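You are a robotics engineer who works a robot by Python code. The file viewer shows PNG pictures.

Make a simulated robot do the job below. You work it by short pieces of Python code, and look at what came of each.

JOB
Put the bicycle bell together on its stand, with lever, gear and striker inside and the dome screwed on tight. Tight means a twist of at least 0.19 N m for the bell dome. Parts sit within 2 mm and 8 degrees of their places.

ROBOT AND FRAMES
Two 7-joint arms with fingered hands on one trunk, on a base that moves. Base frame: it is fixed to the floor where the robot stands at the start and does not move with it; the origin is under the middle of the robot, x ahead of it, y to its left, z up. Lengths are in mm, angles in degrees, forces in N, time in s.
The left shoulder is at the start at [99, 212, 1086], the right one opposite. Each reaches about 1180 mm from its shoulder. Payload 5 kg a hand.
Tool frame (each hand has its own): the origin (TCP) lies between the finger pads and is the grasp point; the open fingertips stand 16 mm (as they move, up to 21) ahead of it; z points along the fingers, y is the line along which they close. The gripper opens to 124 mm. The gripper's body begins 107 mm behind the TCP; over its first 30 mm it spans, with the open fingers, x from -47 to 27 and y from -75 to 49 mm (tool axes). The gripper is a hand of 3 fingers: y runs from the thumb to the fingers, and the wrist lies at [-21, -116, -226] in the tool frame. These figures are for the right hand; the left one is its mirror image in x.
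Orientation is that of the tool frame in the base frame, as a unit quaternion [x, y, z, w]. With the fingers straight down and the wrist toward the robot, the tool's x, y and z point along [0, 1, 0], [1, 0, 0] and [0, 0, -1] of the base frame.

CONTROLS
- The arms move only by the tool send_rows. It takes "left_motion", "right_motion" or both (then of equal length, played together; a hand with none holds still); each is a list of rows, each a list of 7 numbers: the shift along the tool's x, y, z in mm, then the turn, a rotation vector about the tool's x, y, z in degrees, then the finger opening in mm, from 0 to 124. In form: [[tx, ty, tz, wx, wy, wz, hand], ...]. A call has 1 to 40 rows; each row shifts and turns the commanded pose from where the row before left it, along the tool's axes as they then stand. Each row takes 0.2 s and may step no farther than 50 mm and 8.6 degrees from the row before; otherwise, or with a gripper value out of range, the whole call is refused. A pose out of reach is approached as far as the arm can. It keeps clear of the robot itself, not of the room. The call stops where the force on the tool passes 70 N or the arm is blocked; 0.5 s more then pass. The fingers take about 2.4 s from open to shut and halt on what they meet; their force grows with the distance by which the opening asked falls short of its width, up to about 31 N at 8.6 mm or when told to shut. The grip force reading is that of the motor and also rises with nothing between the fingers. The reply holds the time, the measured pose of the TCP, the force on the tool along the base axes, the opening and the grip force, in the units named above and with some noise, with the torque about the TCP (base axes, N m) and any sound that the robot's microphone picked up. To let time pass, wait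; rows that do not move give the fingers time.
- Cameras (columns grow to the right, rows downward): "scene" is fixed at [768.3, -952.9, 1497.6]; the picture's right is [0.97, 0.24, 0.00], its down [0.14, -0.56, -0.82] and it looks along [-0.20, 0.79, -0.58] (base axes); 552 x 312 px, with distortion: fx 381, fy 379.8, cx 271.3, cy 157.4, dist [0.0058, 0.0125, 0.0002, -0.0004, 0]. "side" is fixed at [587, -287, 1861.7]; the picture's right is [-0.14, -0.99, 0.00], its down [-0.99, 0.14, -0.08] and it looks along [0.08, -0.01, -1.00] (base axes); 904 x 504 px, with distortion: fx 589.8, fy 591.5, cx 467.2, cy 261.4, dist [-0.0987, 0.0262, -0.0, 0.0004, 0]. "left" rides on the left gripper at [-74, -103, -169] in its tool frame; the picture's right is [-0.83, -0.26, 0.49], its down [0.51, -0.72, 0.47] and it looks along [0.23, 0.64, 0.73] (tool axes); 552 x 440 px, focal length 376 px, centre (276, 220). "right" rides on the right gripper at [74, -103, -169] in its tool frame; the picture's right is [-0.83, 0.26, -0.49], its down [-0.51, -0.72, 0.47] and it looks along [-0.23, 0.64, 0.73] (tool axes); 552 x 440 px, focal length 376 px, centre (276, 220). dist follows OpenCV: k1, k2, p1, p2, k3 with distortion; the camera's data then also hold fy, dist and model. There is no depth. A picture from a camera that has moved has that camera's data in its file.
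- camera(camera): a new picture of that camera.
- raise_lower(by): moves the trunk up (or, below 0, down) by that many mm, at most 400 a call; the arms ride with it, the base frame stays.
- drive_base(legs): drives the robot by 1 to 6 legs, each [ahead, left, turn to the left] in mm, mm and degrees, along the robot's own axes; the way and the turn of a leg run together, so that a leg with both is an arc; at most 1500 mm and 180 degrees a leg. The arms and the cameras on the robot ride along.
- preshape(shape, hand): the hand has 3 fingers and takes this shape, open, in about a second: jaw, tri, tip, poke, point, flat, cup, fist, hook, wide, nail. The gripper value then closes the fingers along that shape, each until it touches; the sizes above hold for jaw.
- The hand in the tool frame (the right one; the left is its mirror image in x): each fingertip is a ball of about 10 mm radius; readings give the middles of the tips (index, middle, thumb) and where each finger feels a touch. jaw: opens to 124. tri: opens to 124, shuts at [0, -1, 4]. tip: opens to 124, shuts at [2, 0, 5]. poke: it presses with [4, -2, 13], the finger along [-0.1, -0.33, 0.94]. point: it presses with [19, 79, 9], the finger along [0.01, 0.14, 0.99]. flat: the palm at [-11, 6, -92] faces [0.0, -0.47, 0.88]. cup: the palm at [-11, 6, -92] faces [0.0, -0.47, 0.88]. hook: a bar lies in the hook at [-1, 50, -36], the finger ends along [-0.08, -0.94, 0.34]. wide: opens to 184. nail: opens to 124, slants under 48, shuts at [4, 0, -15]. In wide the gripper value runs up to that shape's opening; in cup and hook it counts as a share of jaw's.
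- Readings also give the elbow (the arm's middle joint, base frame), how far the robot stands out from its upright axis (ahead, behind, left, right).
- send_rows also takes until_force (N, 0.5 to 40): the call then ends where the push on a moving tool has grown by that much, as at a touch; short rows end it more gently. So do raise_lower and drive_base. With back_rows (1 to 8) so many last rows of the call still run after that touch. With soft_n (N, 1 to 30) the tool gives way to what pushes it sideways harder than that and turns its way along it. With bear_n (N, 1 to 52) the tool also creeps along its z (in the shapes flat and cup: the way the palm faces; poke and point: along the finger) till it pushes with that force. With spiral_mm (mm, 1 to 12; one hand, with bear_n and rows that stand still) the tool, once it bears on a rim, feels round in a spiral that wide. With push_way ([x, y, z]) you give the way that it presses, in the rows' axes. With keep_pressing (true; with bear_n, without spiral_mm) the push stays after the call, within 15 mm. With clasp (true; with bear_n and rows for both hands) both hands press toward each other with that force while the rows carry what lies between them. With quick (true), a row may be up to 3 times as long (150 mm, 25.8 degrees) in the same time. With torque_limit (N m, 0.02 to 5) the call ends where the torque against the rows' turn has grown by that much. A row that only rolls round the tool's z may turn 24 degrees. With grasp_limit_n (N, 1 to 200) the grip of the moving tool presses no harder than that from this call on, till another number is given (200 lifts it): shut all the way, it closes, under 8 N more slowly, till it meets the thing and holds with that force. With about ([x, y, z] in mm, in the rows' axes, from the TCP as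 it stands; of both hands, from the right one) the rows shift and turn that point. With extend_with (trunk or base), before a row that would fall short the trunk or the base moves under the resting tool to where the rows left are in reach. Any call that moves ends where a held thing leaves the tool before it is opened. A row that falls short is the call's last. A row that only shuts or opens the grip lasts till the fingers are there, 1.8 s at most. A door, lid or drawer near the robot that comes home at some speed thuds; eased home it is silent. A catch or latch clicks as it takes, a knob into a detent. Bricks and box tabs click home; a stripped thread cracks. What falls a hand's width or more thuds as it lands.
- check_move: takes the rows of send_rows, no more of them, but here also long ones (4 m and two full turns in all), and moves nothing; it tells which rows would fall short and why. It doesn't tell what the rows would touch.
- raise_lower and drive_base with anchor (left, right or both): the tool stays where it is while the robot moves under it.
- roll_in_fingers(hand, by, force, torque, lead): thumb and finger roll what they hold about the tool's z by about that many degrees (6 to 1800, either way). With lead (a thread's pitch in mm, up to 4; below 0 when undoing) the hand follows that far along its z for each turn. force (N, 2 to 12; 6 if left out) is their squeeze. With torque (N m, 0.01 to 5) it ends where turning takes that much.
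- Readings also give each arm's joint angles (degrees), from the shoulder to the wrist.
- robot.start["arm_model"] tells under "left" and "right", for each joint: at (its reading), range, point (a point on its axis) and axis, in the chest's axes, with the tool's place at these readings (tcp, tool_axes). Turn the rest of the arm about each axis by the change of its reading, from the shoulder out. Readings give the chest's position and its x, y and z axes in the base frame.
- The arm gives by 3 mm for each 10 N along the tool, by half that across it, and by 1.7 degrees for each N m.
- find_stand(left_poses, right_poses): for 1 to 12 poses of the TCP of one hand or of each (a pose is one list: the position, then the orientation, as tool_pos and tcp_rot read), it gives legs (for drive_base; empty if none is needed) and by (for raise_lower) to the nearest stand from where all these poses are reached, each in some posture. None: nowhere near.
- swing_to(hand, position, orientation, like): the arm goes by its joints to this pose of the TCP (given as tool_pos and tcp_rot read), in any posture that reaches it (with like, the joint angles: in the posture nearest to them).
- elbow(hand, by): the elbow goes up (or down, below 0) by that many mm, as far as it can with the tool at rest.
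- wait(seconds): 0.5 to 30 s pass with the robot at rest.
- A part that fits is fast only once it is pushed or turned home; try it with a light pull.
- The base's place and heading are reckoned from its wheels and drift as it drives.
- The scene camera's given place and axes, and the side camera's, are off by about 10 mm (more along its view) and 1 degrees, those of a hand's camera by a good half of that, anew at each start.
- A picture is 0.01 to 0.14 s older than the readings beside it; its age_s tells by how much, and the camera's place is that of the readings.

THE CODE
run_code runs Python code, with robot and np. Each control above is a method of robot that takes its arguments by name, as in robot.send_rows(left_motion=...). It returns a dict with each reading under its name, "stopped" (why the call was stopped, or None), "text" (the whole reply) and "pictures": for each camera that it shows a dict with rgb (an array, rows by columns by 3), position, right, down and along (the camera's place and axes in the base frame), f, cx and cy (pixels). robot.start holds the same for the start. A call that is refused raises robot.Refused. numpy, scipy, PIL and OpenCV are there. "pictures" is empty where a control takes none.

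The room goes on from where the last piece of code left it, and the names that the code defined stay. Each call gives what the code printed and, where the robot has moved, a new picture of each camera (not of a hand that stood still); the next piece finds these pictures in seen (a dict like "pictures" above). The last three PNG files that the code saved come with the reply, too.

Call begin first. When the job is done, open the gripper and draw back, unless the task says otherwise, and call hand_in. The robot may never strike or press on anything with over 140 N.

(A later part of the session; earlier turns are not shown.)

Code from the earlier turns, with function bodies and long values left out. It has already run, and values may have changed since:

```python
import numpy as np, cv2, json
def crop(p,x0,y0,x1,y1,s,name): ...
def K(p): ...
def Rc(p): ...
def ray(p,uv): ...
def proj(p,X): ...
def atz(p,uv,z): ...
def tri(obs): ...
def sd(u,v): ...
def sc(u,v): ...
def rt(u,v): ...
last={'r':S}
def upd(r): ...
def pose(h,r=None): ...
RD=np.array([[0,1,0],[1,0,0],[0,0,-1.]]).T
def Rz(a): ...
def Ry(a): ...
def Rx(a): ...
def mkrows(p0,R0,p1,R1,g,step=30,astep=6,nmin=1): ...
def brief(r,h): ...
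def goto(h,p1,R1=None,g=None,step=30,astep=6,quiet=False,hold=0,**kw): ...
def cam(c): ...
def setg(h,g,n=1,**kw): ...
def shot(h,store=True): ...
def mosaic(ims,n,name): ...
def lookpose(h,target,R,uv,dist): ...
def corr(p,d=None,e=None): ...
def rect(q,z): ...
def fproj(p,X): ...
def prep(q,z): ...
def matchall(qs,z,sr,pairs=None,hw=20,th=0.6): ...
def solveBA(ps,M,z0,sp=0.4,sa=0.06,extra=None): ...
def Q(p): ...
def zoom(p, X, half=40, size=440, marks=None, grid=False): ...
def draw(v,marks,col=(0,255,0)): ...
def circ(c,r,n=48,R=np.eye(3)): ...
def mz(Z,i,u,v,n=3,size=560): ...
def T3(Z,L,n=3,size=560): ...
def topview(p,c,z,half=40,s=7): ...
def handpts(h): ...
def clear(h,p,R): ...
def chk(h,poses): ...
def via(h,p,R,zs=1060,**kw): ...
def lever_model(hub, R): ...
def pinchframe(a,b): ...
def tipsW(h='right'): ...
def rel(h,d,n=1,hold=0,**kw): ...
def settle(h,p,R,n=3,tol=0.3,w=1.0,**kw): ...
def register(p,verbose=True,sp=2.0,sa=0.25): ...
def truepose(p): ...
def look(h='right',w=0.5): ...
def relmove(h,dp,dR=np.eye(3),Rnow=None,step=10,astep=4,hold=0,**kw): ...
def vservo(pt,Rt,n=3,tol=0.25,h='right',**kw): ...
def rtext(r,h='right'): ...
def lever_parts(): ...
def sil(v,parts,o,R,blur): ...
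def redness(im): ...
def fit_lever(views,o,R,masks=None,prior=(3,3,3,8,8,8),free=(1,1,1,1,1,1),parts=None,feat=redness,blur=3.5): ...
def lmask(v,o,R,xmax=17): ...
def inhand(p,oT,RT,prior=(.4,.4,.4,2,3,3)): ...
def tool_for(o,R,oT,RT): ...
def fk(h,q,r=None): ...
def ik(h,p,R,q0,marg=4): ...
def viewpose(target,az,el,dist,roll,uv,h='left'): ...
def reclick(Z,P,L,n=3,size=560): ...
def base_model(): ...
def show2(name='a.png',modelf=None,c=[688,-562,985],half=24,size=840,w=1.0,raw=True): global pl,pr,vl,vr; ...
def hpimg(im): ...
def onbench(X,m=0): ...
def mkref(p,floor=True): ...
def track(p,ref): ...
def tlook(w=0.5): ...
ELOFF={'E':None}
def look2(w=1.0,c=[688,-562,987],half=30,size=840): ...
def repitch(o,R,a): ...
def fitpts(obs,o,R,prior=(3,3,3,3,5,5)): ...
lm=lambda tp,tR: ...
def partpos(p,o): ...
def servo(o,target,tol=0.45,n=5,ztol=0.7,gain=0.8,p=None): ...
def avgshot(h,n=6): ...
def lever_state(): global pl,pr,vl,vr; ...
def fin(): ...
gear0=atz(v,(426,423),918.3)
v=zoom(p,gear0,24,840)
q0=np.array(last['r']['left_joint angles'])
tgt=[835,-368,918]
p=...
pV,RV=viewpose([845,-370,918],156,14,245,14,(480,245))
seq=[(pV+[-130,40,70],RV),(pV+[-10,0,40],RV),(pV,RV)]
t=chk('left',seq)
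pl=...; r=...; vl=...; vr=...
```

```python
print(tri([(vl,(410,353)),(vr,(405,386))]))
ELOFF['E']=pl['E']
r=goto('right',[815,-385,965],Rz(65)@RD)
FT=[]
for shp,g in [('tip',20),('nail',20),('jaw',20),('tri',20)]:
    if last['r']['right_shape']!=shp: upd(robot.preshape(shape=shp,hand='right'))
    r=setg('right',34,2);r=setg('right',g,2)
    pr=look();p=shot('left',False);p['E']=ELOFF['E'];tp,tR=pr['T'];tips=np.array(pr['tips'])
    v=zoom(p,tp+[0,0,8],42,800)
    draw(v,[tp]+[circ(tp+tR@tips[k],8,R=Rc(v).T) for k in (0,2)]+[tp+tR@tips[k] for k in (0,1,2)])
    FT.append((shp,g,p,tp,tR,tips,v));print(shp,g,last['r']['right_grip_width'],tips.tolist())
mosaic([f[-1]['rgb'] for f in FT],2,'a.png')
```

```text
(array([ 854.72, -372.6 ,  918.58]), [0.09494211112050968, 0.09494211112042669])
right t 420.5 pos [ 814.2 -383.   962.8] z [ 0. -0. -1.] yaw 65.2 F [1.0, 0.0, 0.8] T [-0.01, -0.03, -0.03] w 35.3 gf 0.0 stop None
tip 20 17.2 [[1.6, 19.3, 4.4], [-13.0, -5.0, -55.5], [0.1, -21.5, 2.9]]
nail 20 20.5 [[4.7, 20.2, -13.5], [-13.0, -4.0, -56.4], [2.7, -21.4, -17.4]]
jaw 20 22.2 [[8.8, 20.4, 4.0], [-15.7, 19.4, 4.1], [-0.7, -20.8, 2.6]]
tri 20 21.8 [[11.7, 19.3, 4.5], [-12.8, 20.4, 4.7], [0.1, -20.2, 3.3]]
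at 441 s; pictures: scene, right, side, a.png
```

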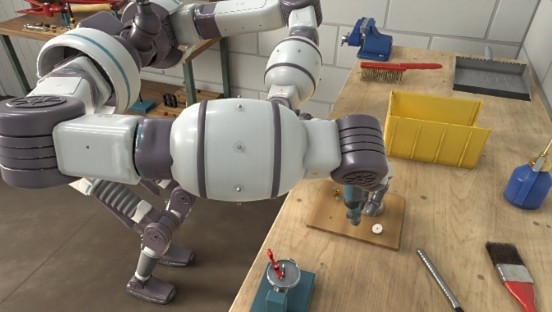

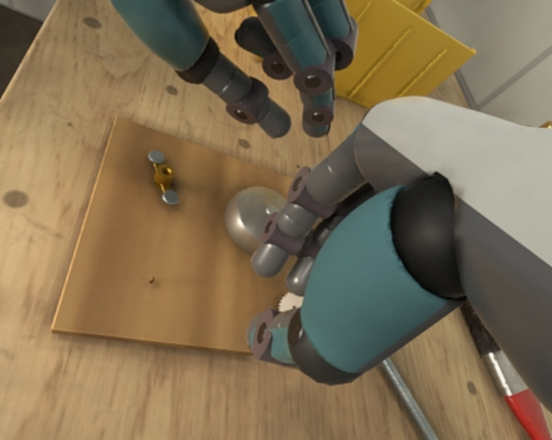

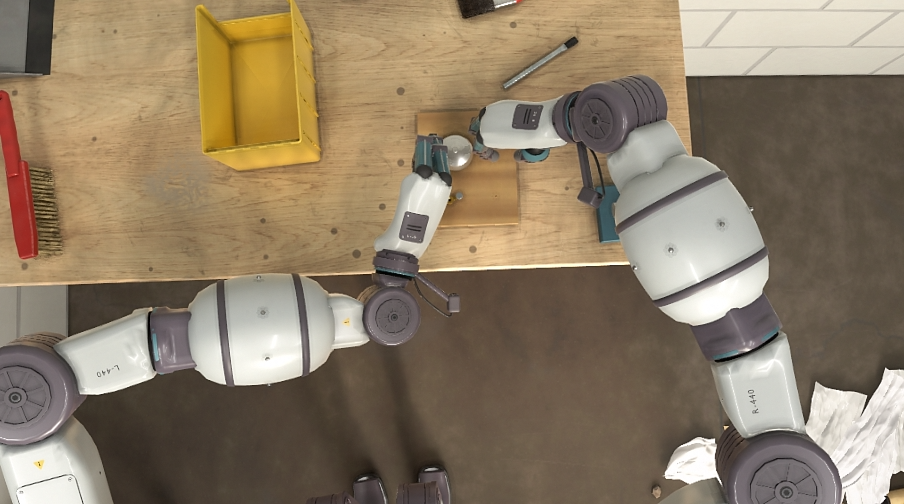

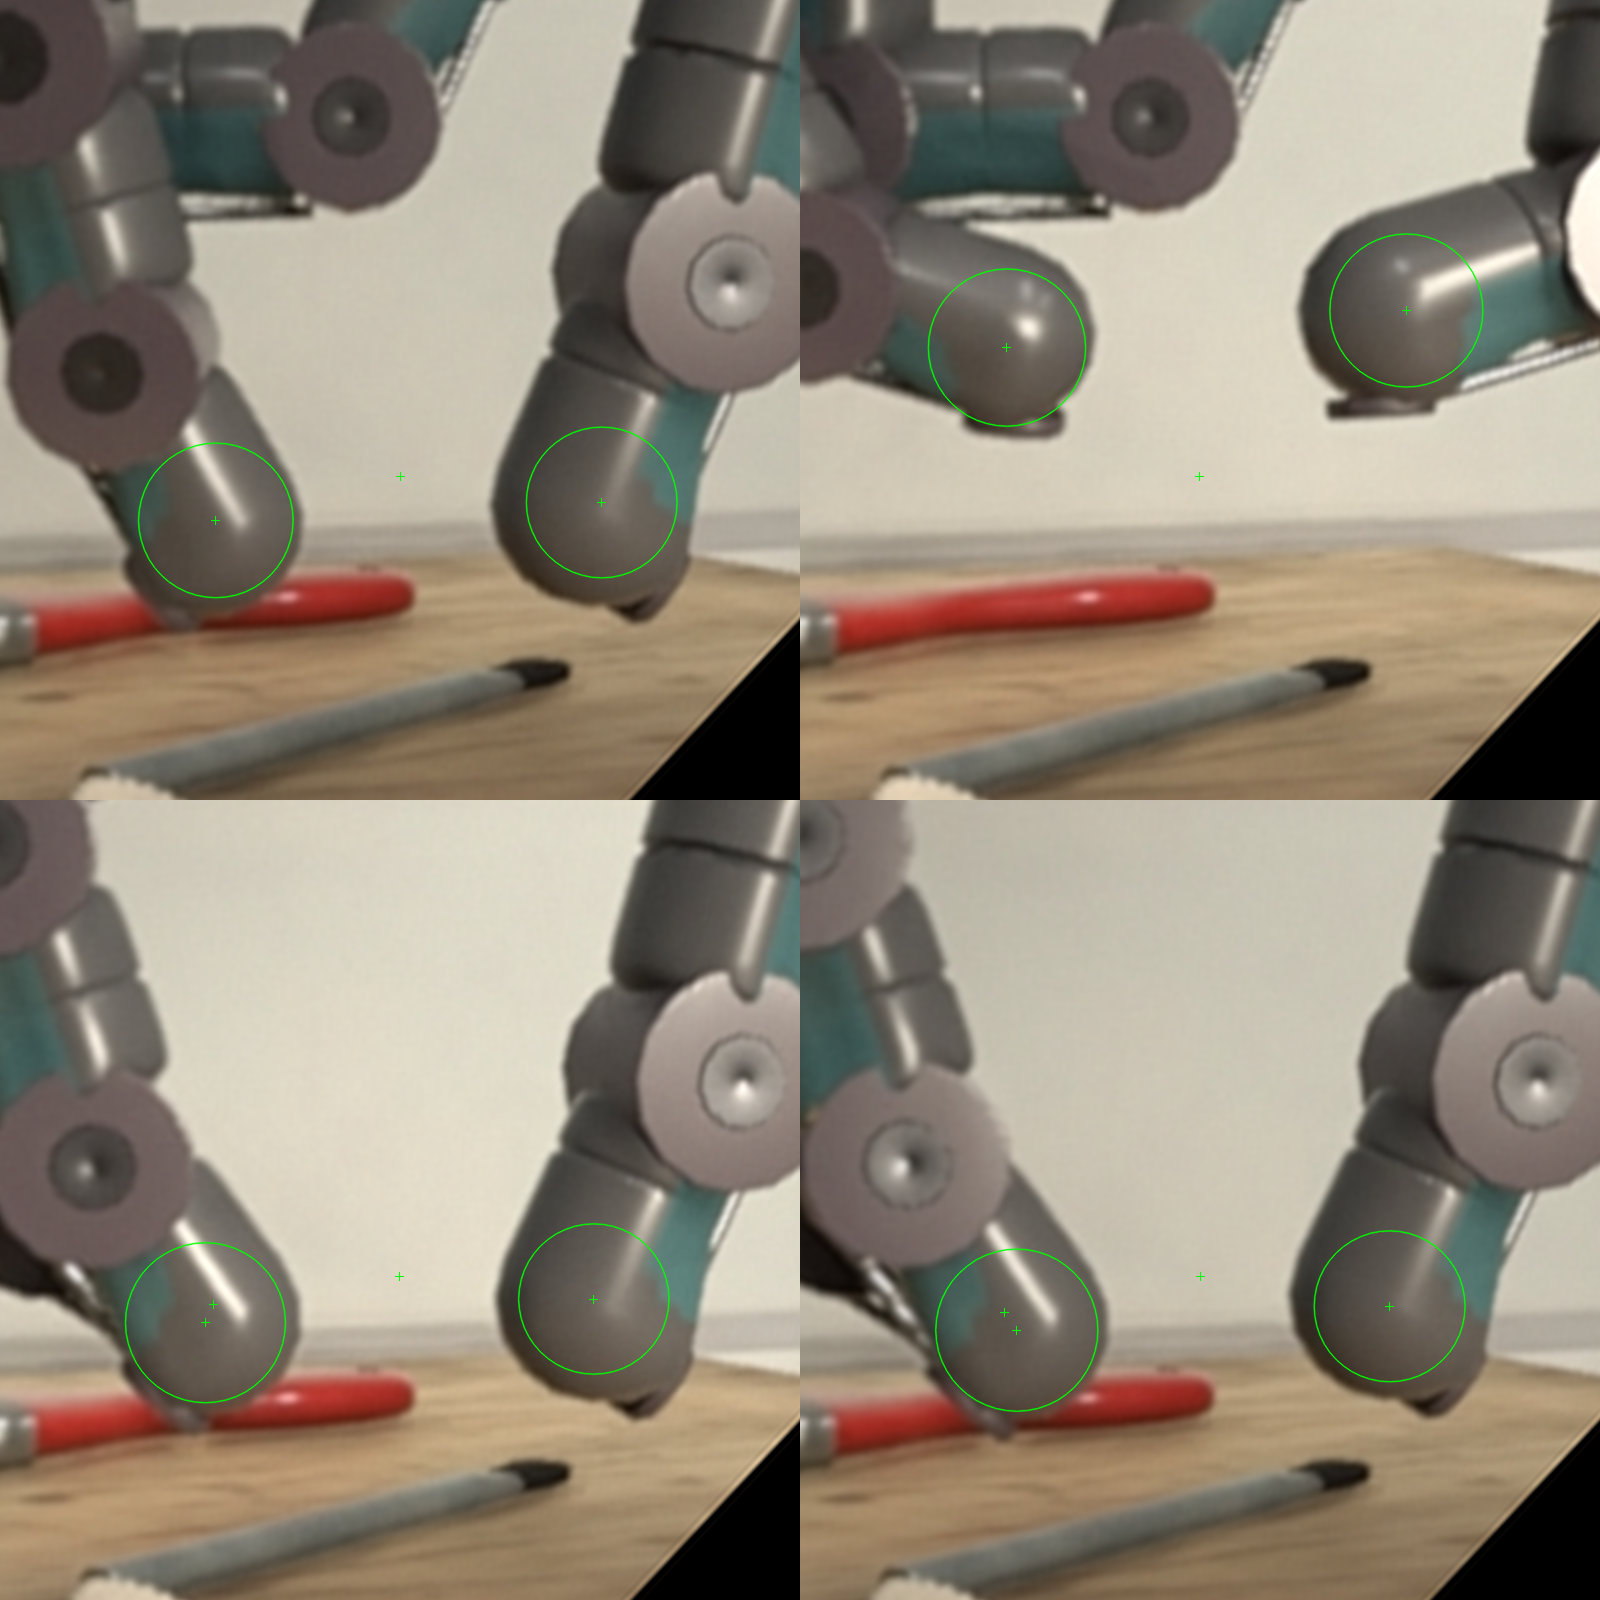

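```python
r=upd(robot.preshape(shape='tip',hand='right'));r=setg('right',50,3)
Rn=Rz(35)@RD
nail=np.array(last['r']['right_fingertips'][0])+[0.5,2.5,11.2];print(nail)
pc=np.array([859.8,-369.1,921.9]);out=Rz(35)@[1,0,0]
r=goto('right',pc+[0,0,25]-Rn@nail,Rn,step=10)
r=goto('right',pc+[0,0,8]-Rn@nail,Rn,step=4,until_force=3)
p=vservo(pc+[0,0,2.5]-Rn@nail,Rn,n=2,tol=0.8)
def lview(c,half=25,size=560):
    p=shot('left',False);p['E']=ELOFF['E'];return zoom(p,c,half,size)
vs=[lview([857,-370,922])]
for d in ([0,0,-2.5]+out*0.5,[0,0,-1.5]+out*1.8):
    r=relmove('right',d,step=0.5,until_force=3);print(r['stopped'],r.get('right_touch'));vs.append(lview([857,-370,922]))
mosaic([v['rgb'] for v in vs],3,'a.png')
```

```text
[-0.2 37.1 15.8]
right t 446.2 pos [ 828.5 -390.8  965.7] z [-0. -0. -1.] yaw 34.6 F [0.3, 0.3, -0.2] T [0.02, 0.0, 0.02] w 49.9 gf 0.0 stop None
right t 447.9 pos [ 830.5 -389.4  946.2] z [-0.  0. -1.] yaw 35.2 F [-0.3, 0.9, -0.7] T [0.0, -0.02, -0.01] w 49.9 gf 0.0 stop None
  true [ 830.21 -388.95  945.23] err [-0.91 -1.27 -5.03] ang 0.33
  true [ 829.17 -390.    939.42] err [ 0.12 -0.21  0.78] ang 0.27
  true [ 829.26 -390.25  940.41] err [ 0.04  0.03 -0.21] ang 0.46
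None None
None None
at 457 s; pictures: scene, right, side, a.png
```

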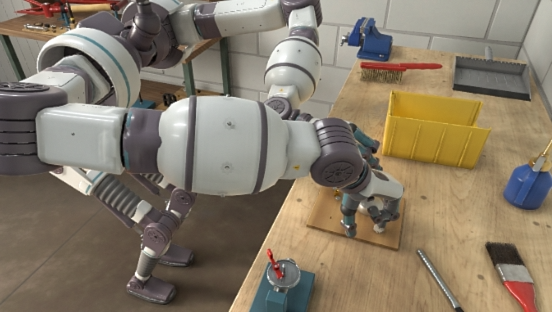

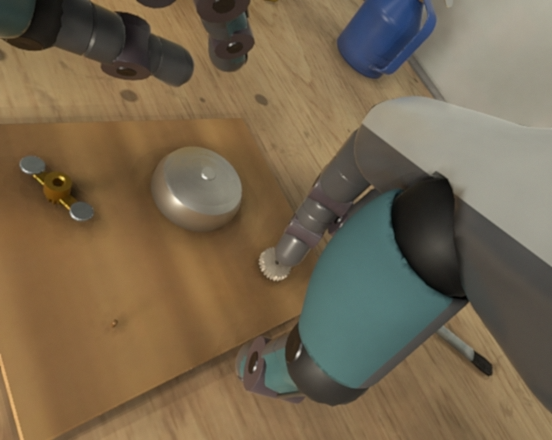

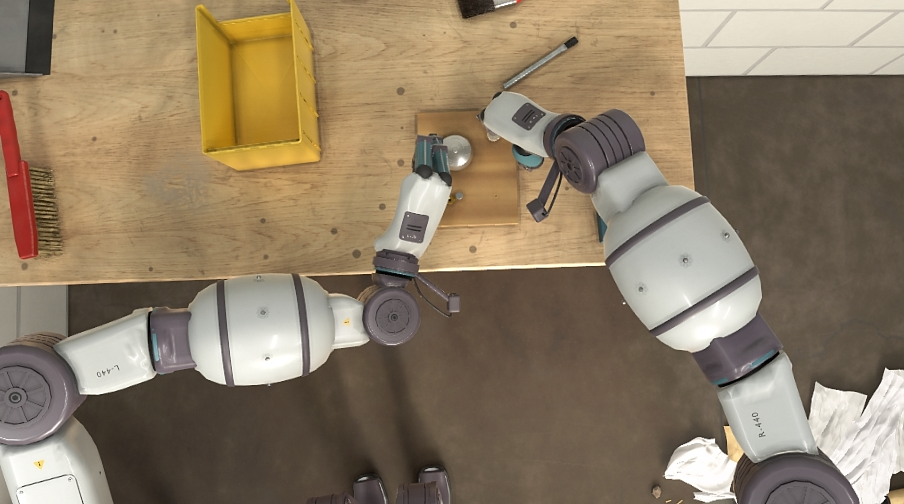

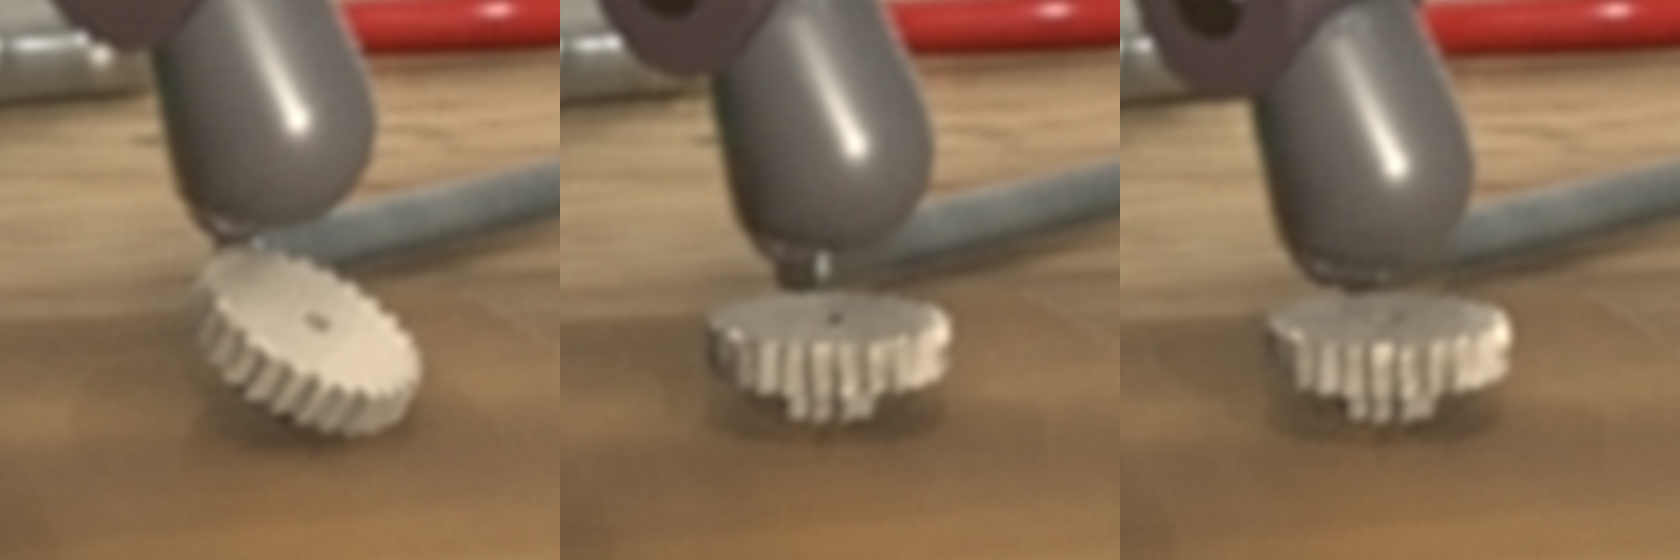

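```python
r=relmove('right',[0,0,30],step=5)
r=upd(robot.preshape(shape='nail',hand='right'));r=setg('right',32,3);print(r['right_fingertips'],r['right_grip_width'])
RN=Rz(62)@RD@Rx(-2.8);mN=np.array([3.5,-0.6,-15.3])
r=goto('right',np.array([858,-370,950])-RN@mN,RN,step=10)
p=look(w=1.0);vr=zoom(p,[858,-370,918],20,700);vl=lview([858,-370,918],20,700)
def darkspot(v,rad=45):
    g=cv2.GaussianBlur(cv2.cvtColor(v['raw'],cv2.COLOR_RGB2GRAY).astype(np.float32),(0,0),3);n=g.shape[0];c=n//2
    d=cv2.GaussianBlur(g,(0,0),25)-g;w=d[c-rad:c+rad,c-rad:c+rad];w=np.clip(w-0.5*w.max(),0,None)
    yy,xx=np.mgrid[c-rad:c+rad,c-rad:c+rad];return np.array([(w*xx).sum(),(w*yy).sum()])/w.sum()
uv=darkspot(vr,60);gear0=atz(vr,uv,918.4);print(uv,gear0)
def gear_model(o,R):  # o = centre of the top face
    return [circ(o,11,R=R),circ(o,1.3,R=R),circ(o+R@[0,0,-4.8],11,R=R),circ(o+R@[0,0,-9.5],4,R=R)]
for v in(vr,vl):draw(v,gear_model(gear0,np.eye(3)))
mosaic([vl['rgb'],vr['rgb']],2,'a.png')
```

```text
[[3.6, 27.0, -15.0], [-12.3, -4.2, -56.7], [2.5, -27.1, -17.5]] 32.8
right t 462.9 pos [ 860.1 -369.4  933.1] z [ 0.03  0.04 -1.  ] yaw 61.9 F [-0.2, 0.7, -0.5] T [-0.02, -0.03, -0.02] w 32.8 gf 0.0 stop None
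[349.47 341.05] [ 858.26 -369.84  918.4 ]
at 464 s; pictures: scene, right, side, a.png
```

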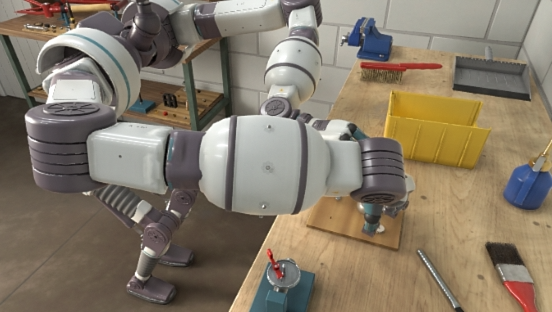

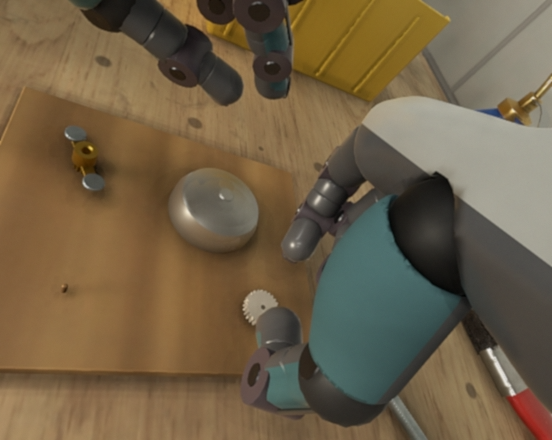

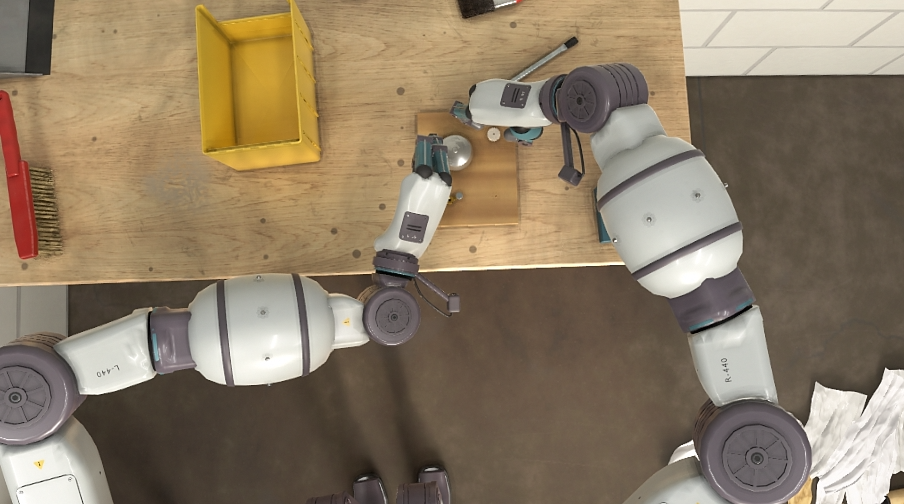

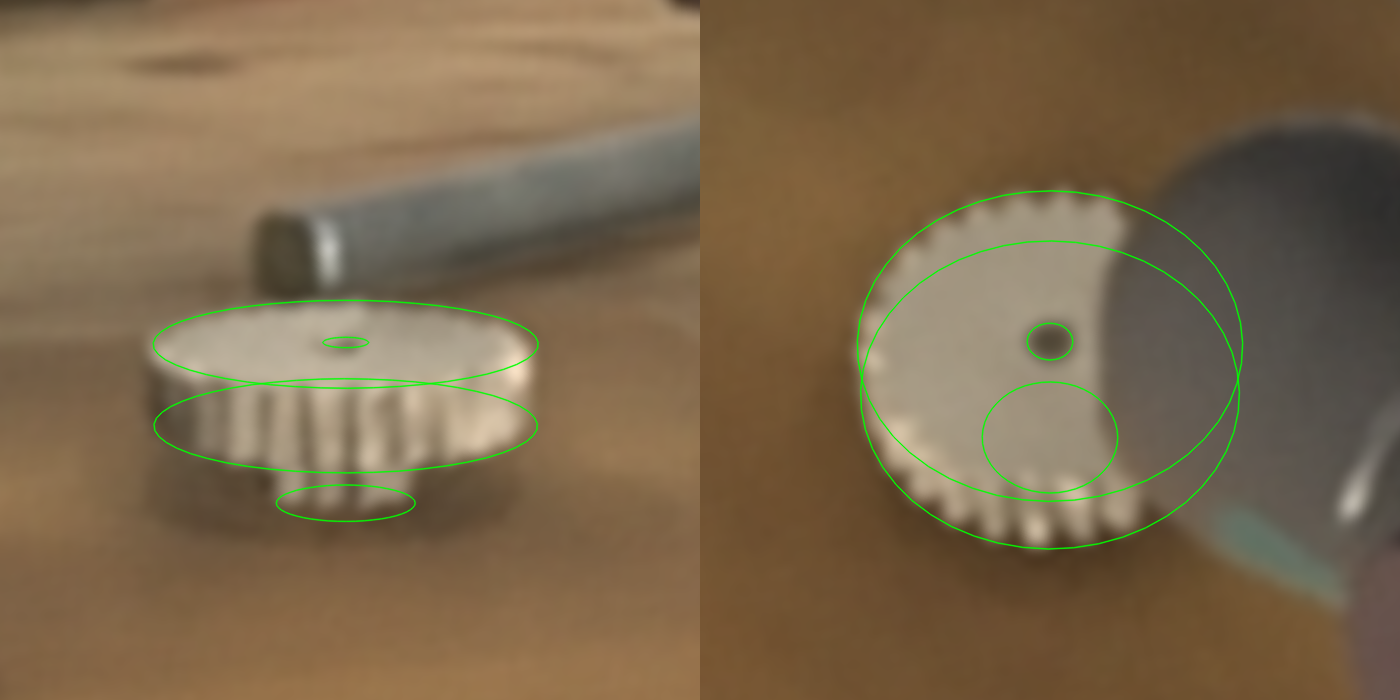

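```python
gear0=atz(vr,uv,918.15)
def gear_model(o,R):
    return [circ(o,11,R=R),circ(o,1.3,R=R),circ(o+R@[0,0,-4.6],11,R=R),circ(o+R@[0,0,-8.9],4,R=R)]
pT=np.array([*gear0[:2],921.0])-RN@mN
r=relmove('right',pT+[0,0,3]-p['T'][0],RN@p['T'][1].T,p['T'][1],step=4,until_force=4);brief(r,'right')
p=vservo(pT,RN,n=3,tol=0.6)
def gview(half=34):
    global vr,vl,p
    p=look();vr=zoom(p,gear0,half,840);vl=lview(gear0,half,840)
    tp,tR=p['T'];print(tp,'gear in tool',tR.T@(gear0-tp),p['tips'],last['r'].get('right_touch'),last['r']['right_mean force'],last['r']['right_grip_force'])
    for v in(vr,vl):draw(v,gear_model(gear0,np.eye(3)))
    mosaic([vl['rgb'],vr['rgb']],2,'a.png')
gview()
```

```text
right t 466.2 pos [ 863.6 -371.2  910.8] z [ 0.02  0.04 -1.  ] yaw 62.2 F [-0.9, -0.1, -0.8] T [0.0, 0.02, 0.01] w 32.8 gf 0.1 stop None
  true [ 863.56 -370.42  909.82] err [-1.42  0.22 -4.07] ang 0.24
  true [ 862.2  -370.34  905.27] err [-0.06  0.13  0.47] ang 0.39
  true [ 862.07 -370.15  906.3 ] err [ 0.07 -0.05 -0.56] ang 0.41
  true [ 862.2  -370.21  905.31] err [-0.05  0.01  0.43] ang 0.25
[ 862.18 -370.25  905.3 ] gear in tool [  3.57  -0.64 -12.9 ] [[3.6, 27.0, -15.0], [-12.3, -4.2, -56.7], [2.5, -27.1, -17.5]] None [0.0, 0.41, 0.04] 0.1
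at 473 s; pictures: scene, right, side, a.png
```

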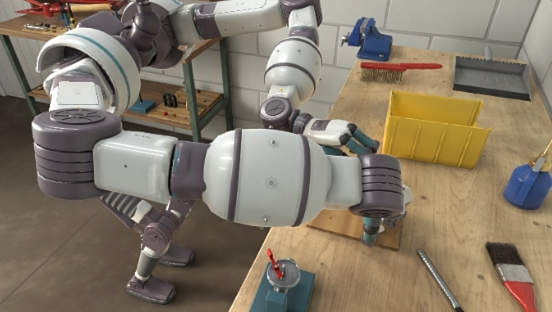

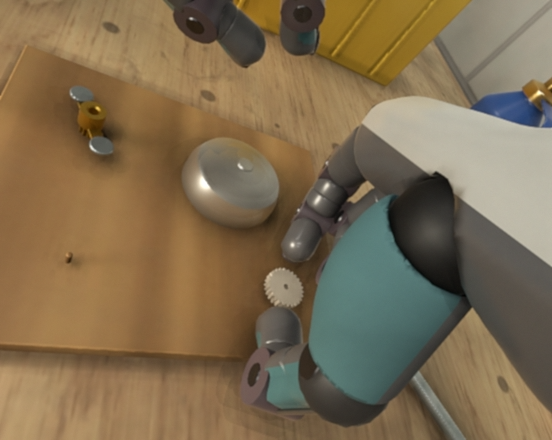

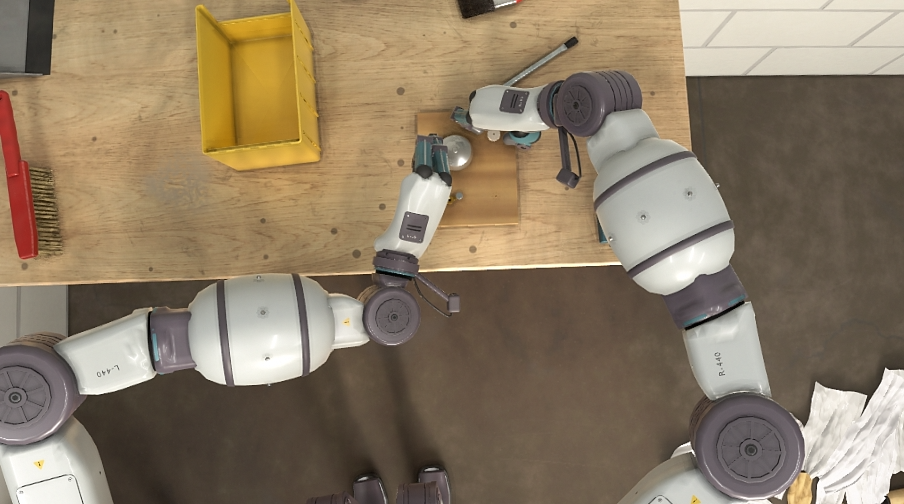

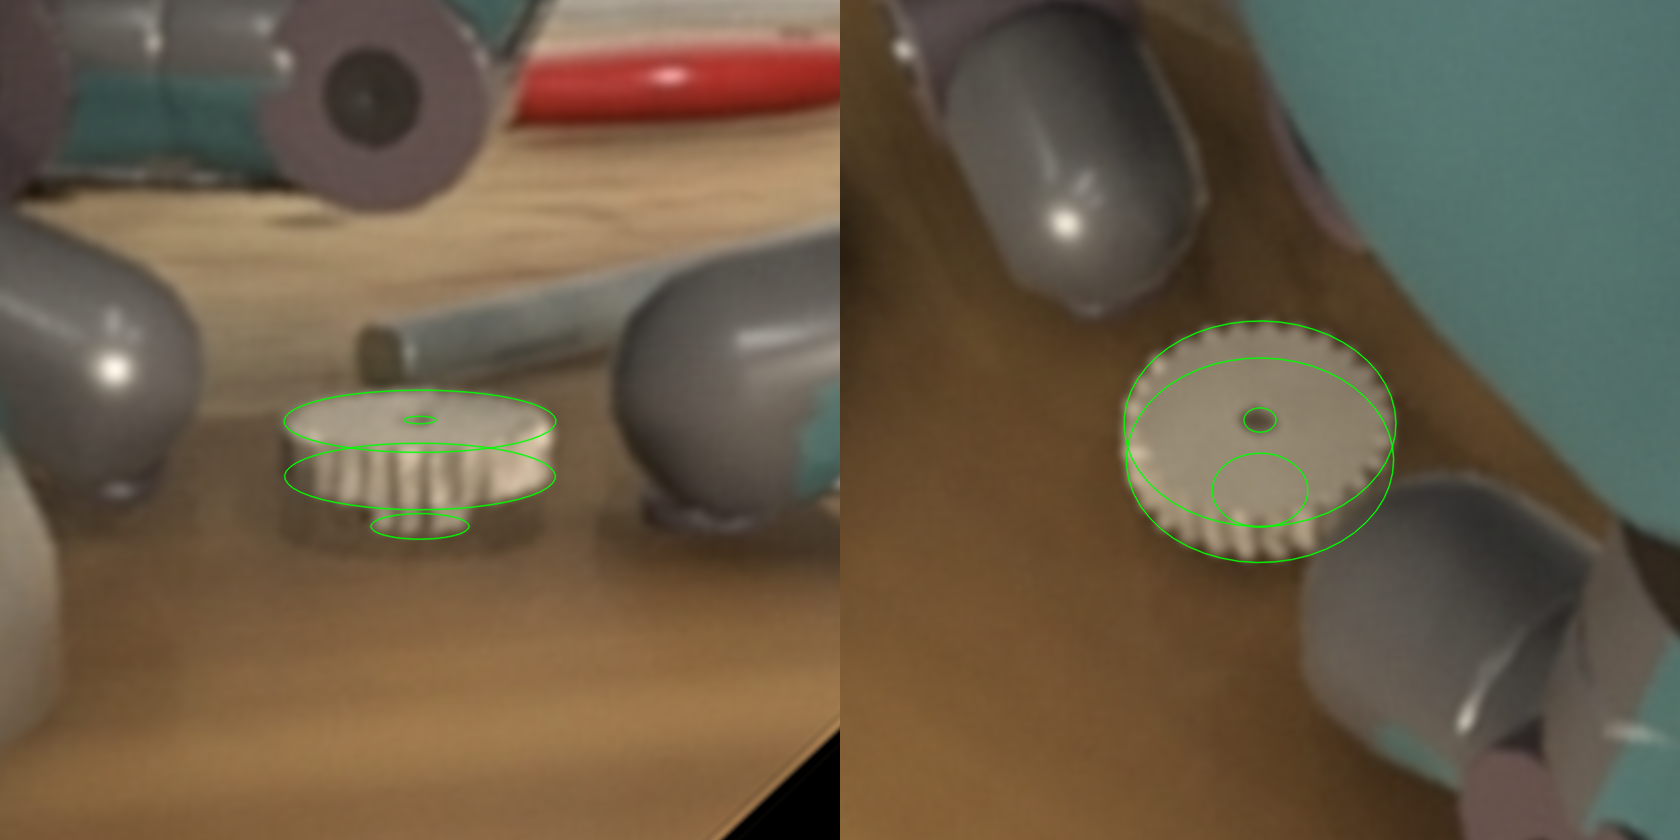

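```python
r=setg('right',27,3);print(r['right_grip_width']);gview()
```

```text
27.5
[ 862.15 -370.23  905.31] gear in tool [  3.53  -0.65 -12.89] [[3.7, 23.8, -15.1], [-13.7, -3.8, -56.5], [3.0, -24.6, -16.6]] None [-0.63, 0.1, -0.21] 0.0
at 475 s; pictures: scene, right, side, a.png
```

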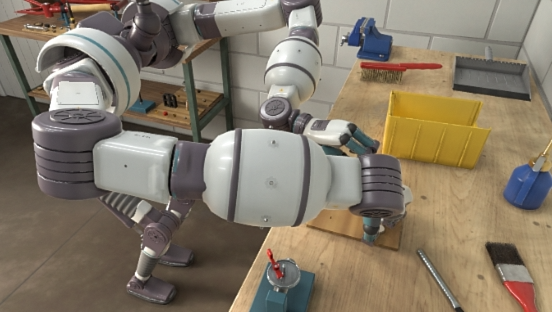

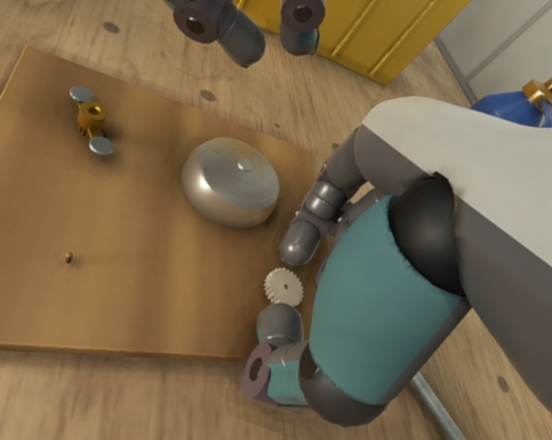

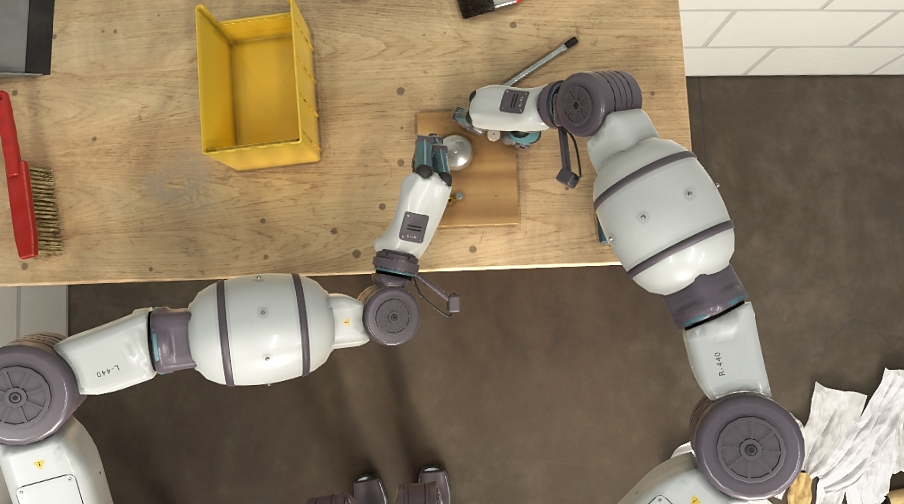

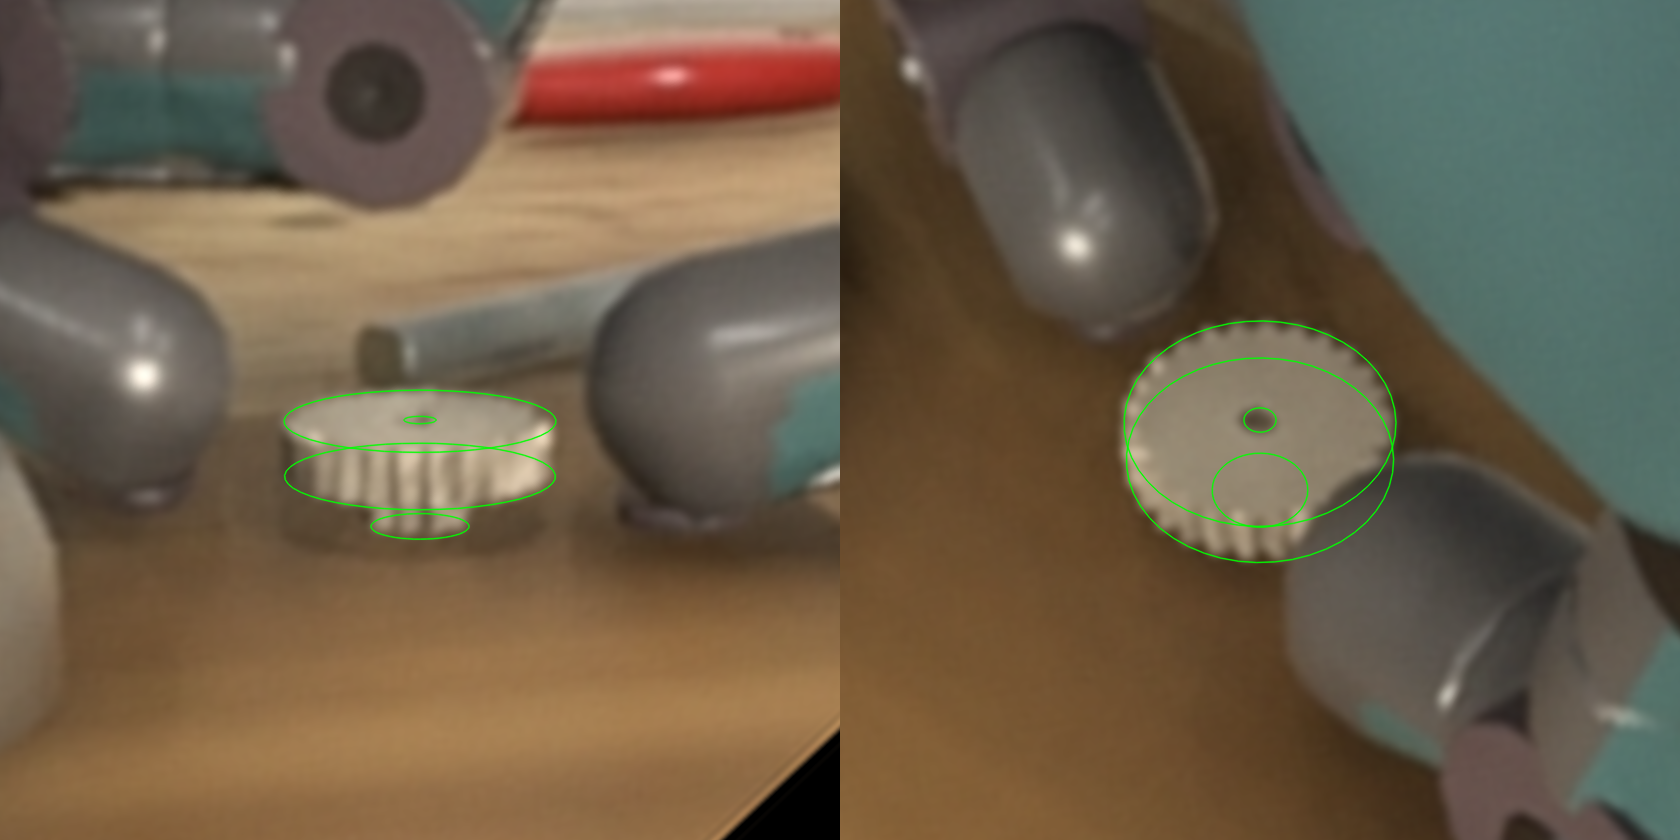

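```python
RN=Rz(62)@RD@Rx(-1.0);mN=np.array([3.5,0.0,-15.3])
tp,tR=p['T'];pT=np.array([*gear0[:2],920.0])-RN@mN
r=relmove('right',pT-tp,RN@tR.T,tR,step=1)
p=vservo(pT,RN,n=2,tol=0.7)
r=upd(robot.send_rows(right_motion=[[0,0,0,0,0,0,27]]*6,bear_n=2.5));print(r['stopped'],r.get('right_touch'))
gview()
```

```text
true [ 861.75 -371.03  905.07] err [-0.12 -0.13 -0.37] ang 0.30
None [[10.2, 18.1, -4.5], None, None]
[ 861.82 -370.79  903.85] gear in tool [  3.5   -0.47 -14.3 ] [[4.3, 22.7, -14.8], [-13.7, -3.8, -56.5], [3.0, -24.6, -16.6]] [[9.2, 18.2, -4.5], None, None] [0.08, -0.28, 3.78] 0.1
at 480 s; pictures: scene, side, a.png
```

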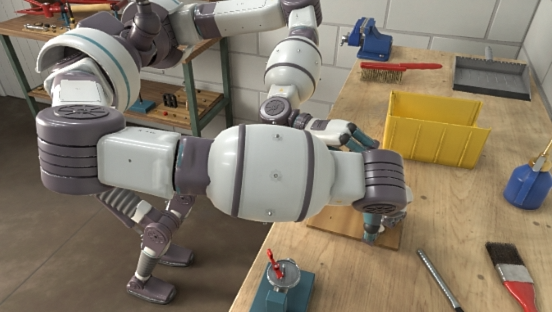

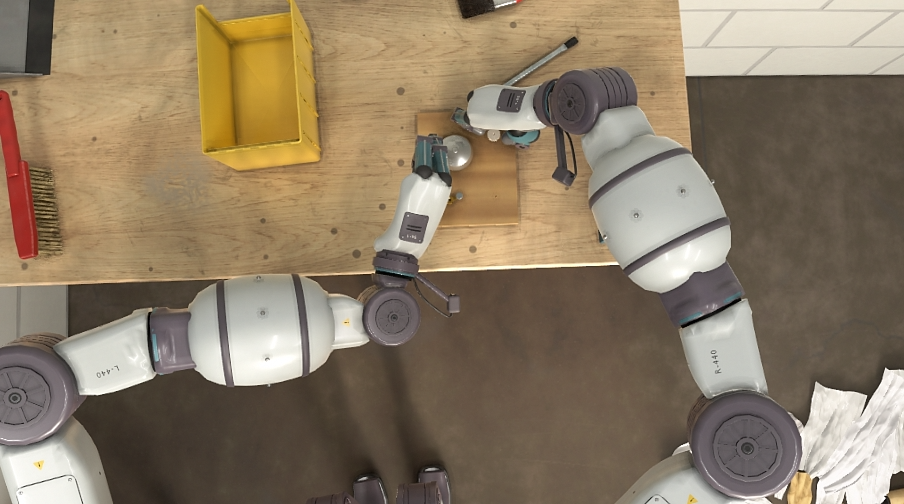

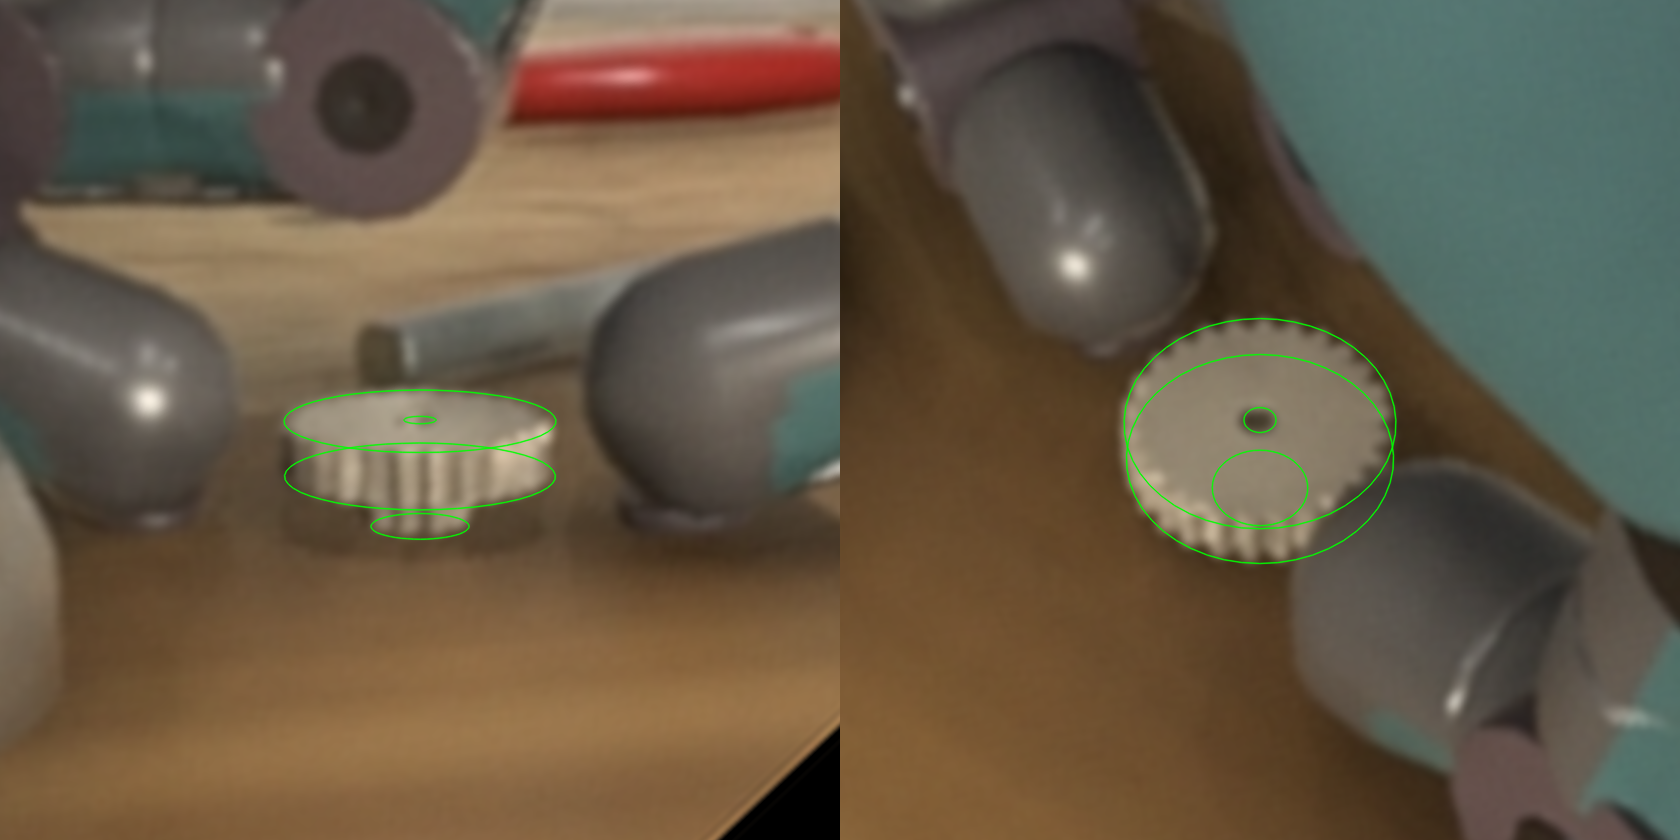

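```python
r=relmove('right',Rz(62)@[-0.5,0,0.4],step=1,hold=3);print(r['right_mean force'],r.get('right_touch'))
p=look();print(p['T'][0]);v0=lview(gear0,34,840)
r=setg('right',0,3,grasp_limit_n=4);print(r['stopped'],r['right_grip_width'],r['right_grip_force'])
upd(robot.wait(seconds=0.5));gview();mosaic([v0['rgb']],1,'b.png')
```

```text
[-0.02, -1.01, 4.55] [[9.1, 17.2, -4.5], None, None]
[ 861.52 -371.18  904.05]
None 15.8 4.2
[ 861.78 -370.47  903.12] gear in tool [  3.31  -0.74 -15.04] [[5.1, 16.8, -14.8], [-13.1, -3.7, -66.4], [2.8, -19.2, -17.2]] [[6.1, 8.9, -11.2], None, [3.1, -12.2, -13.8]] [0.23, 0.88, 2.88] 3.8
at 485 s; pictures: scene, right, side, a.png, b.png
```

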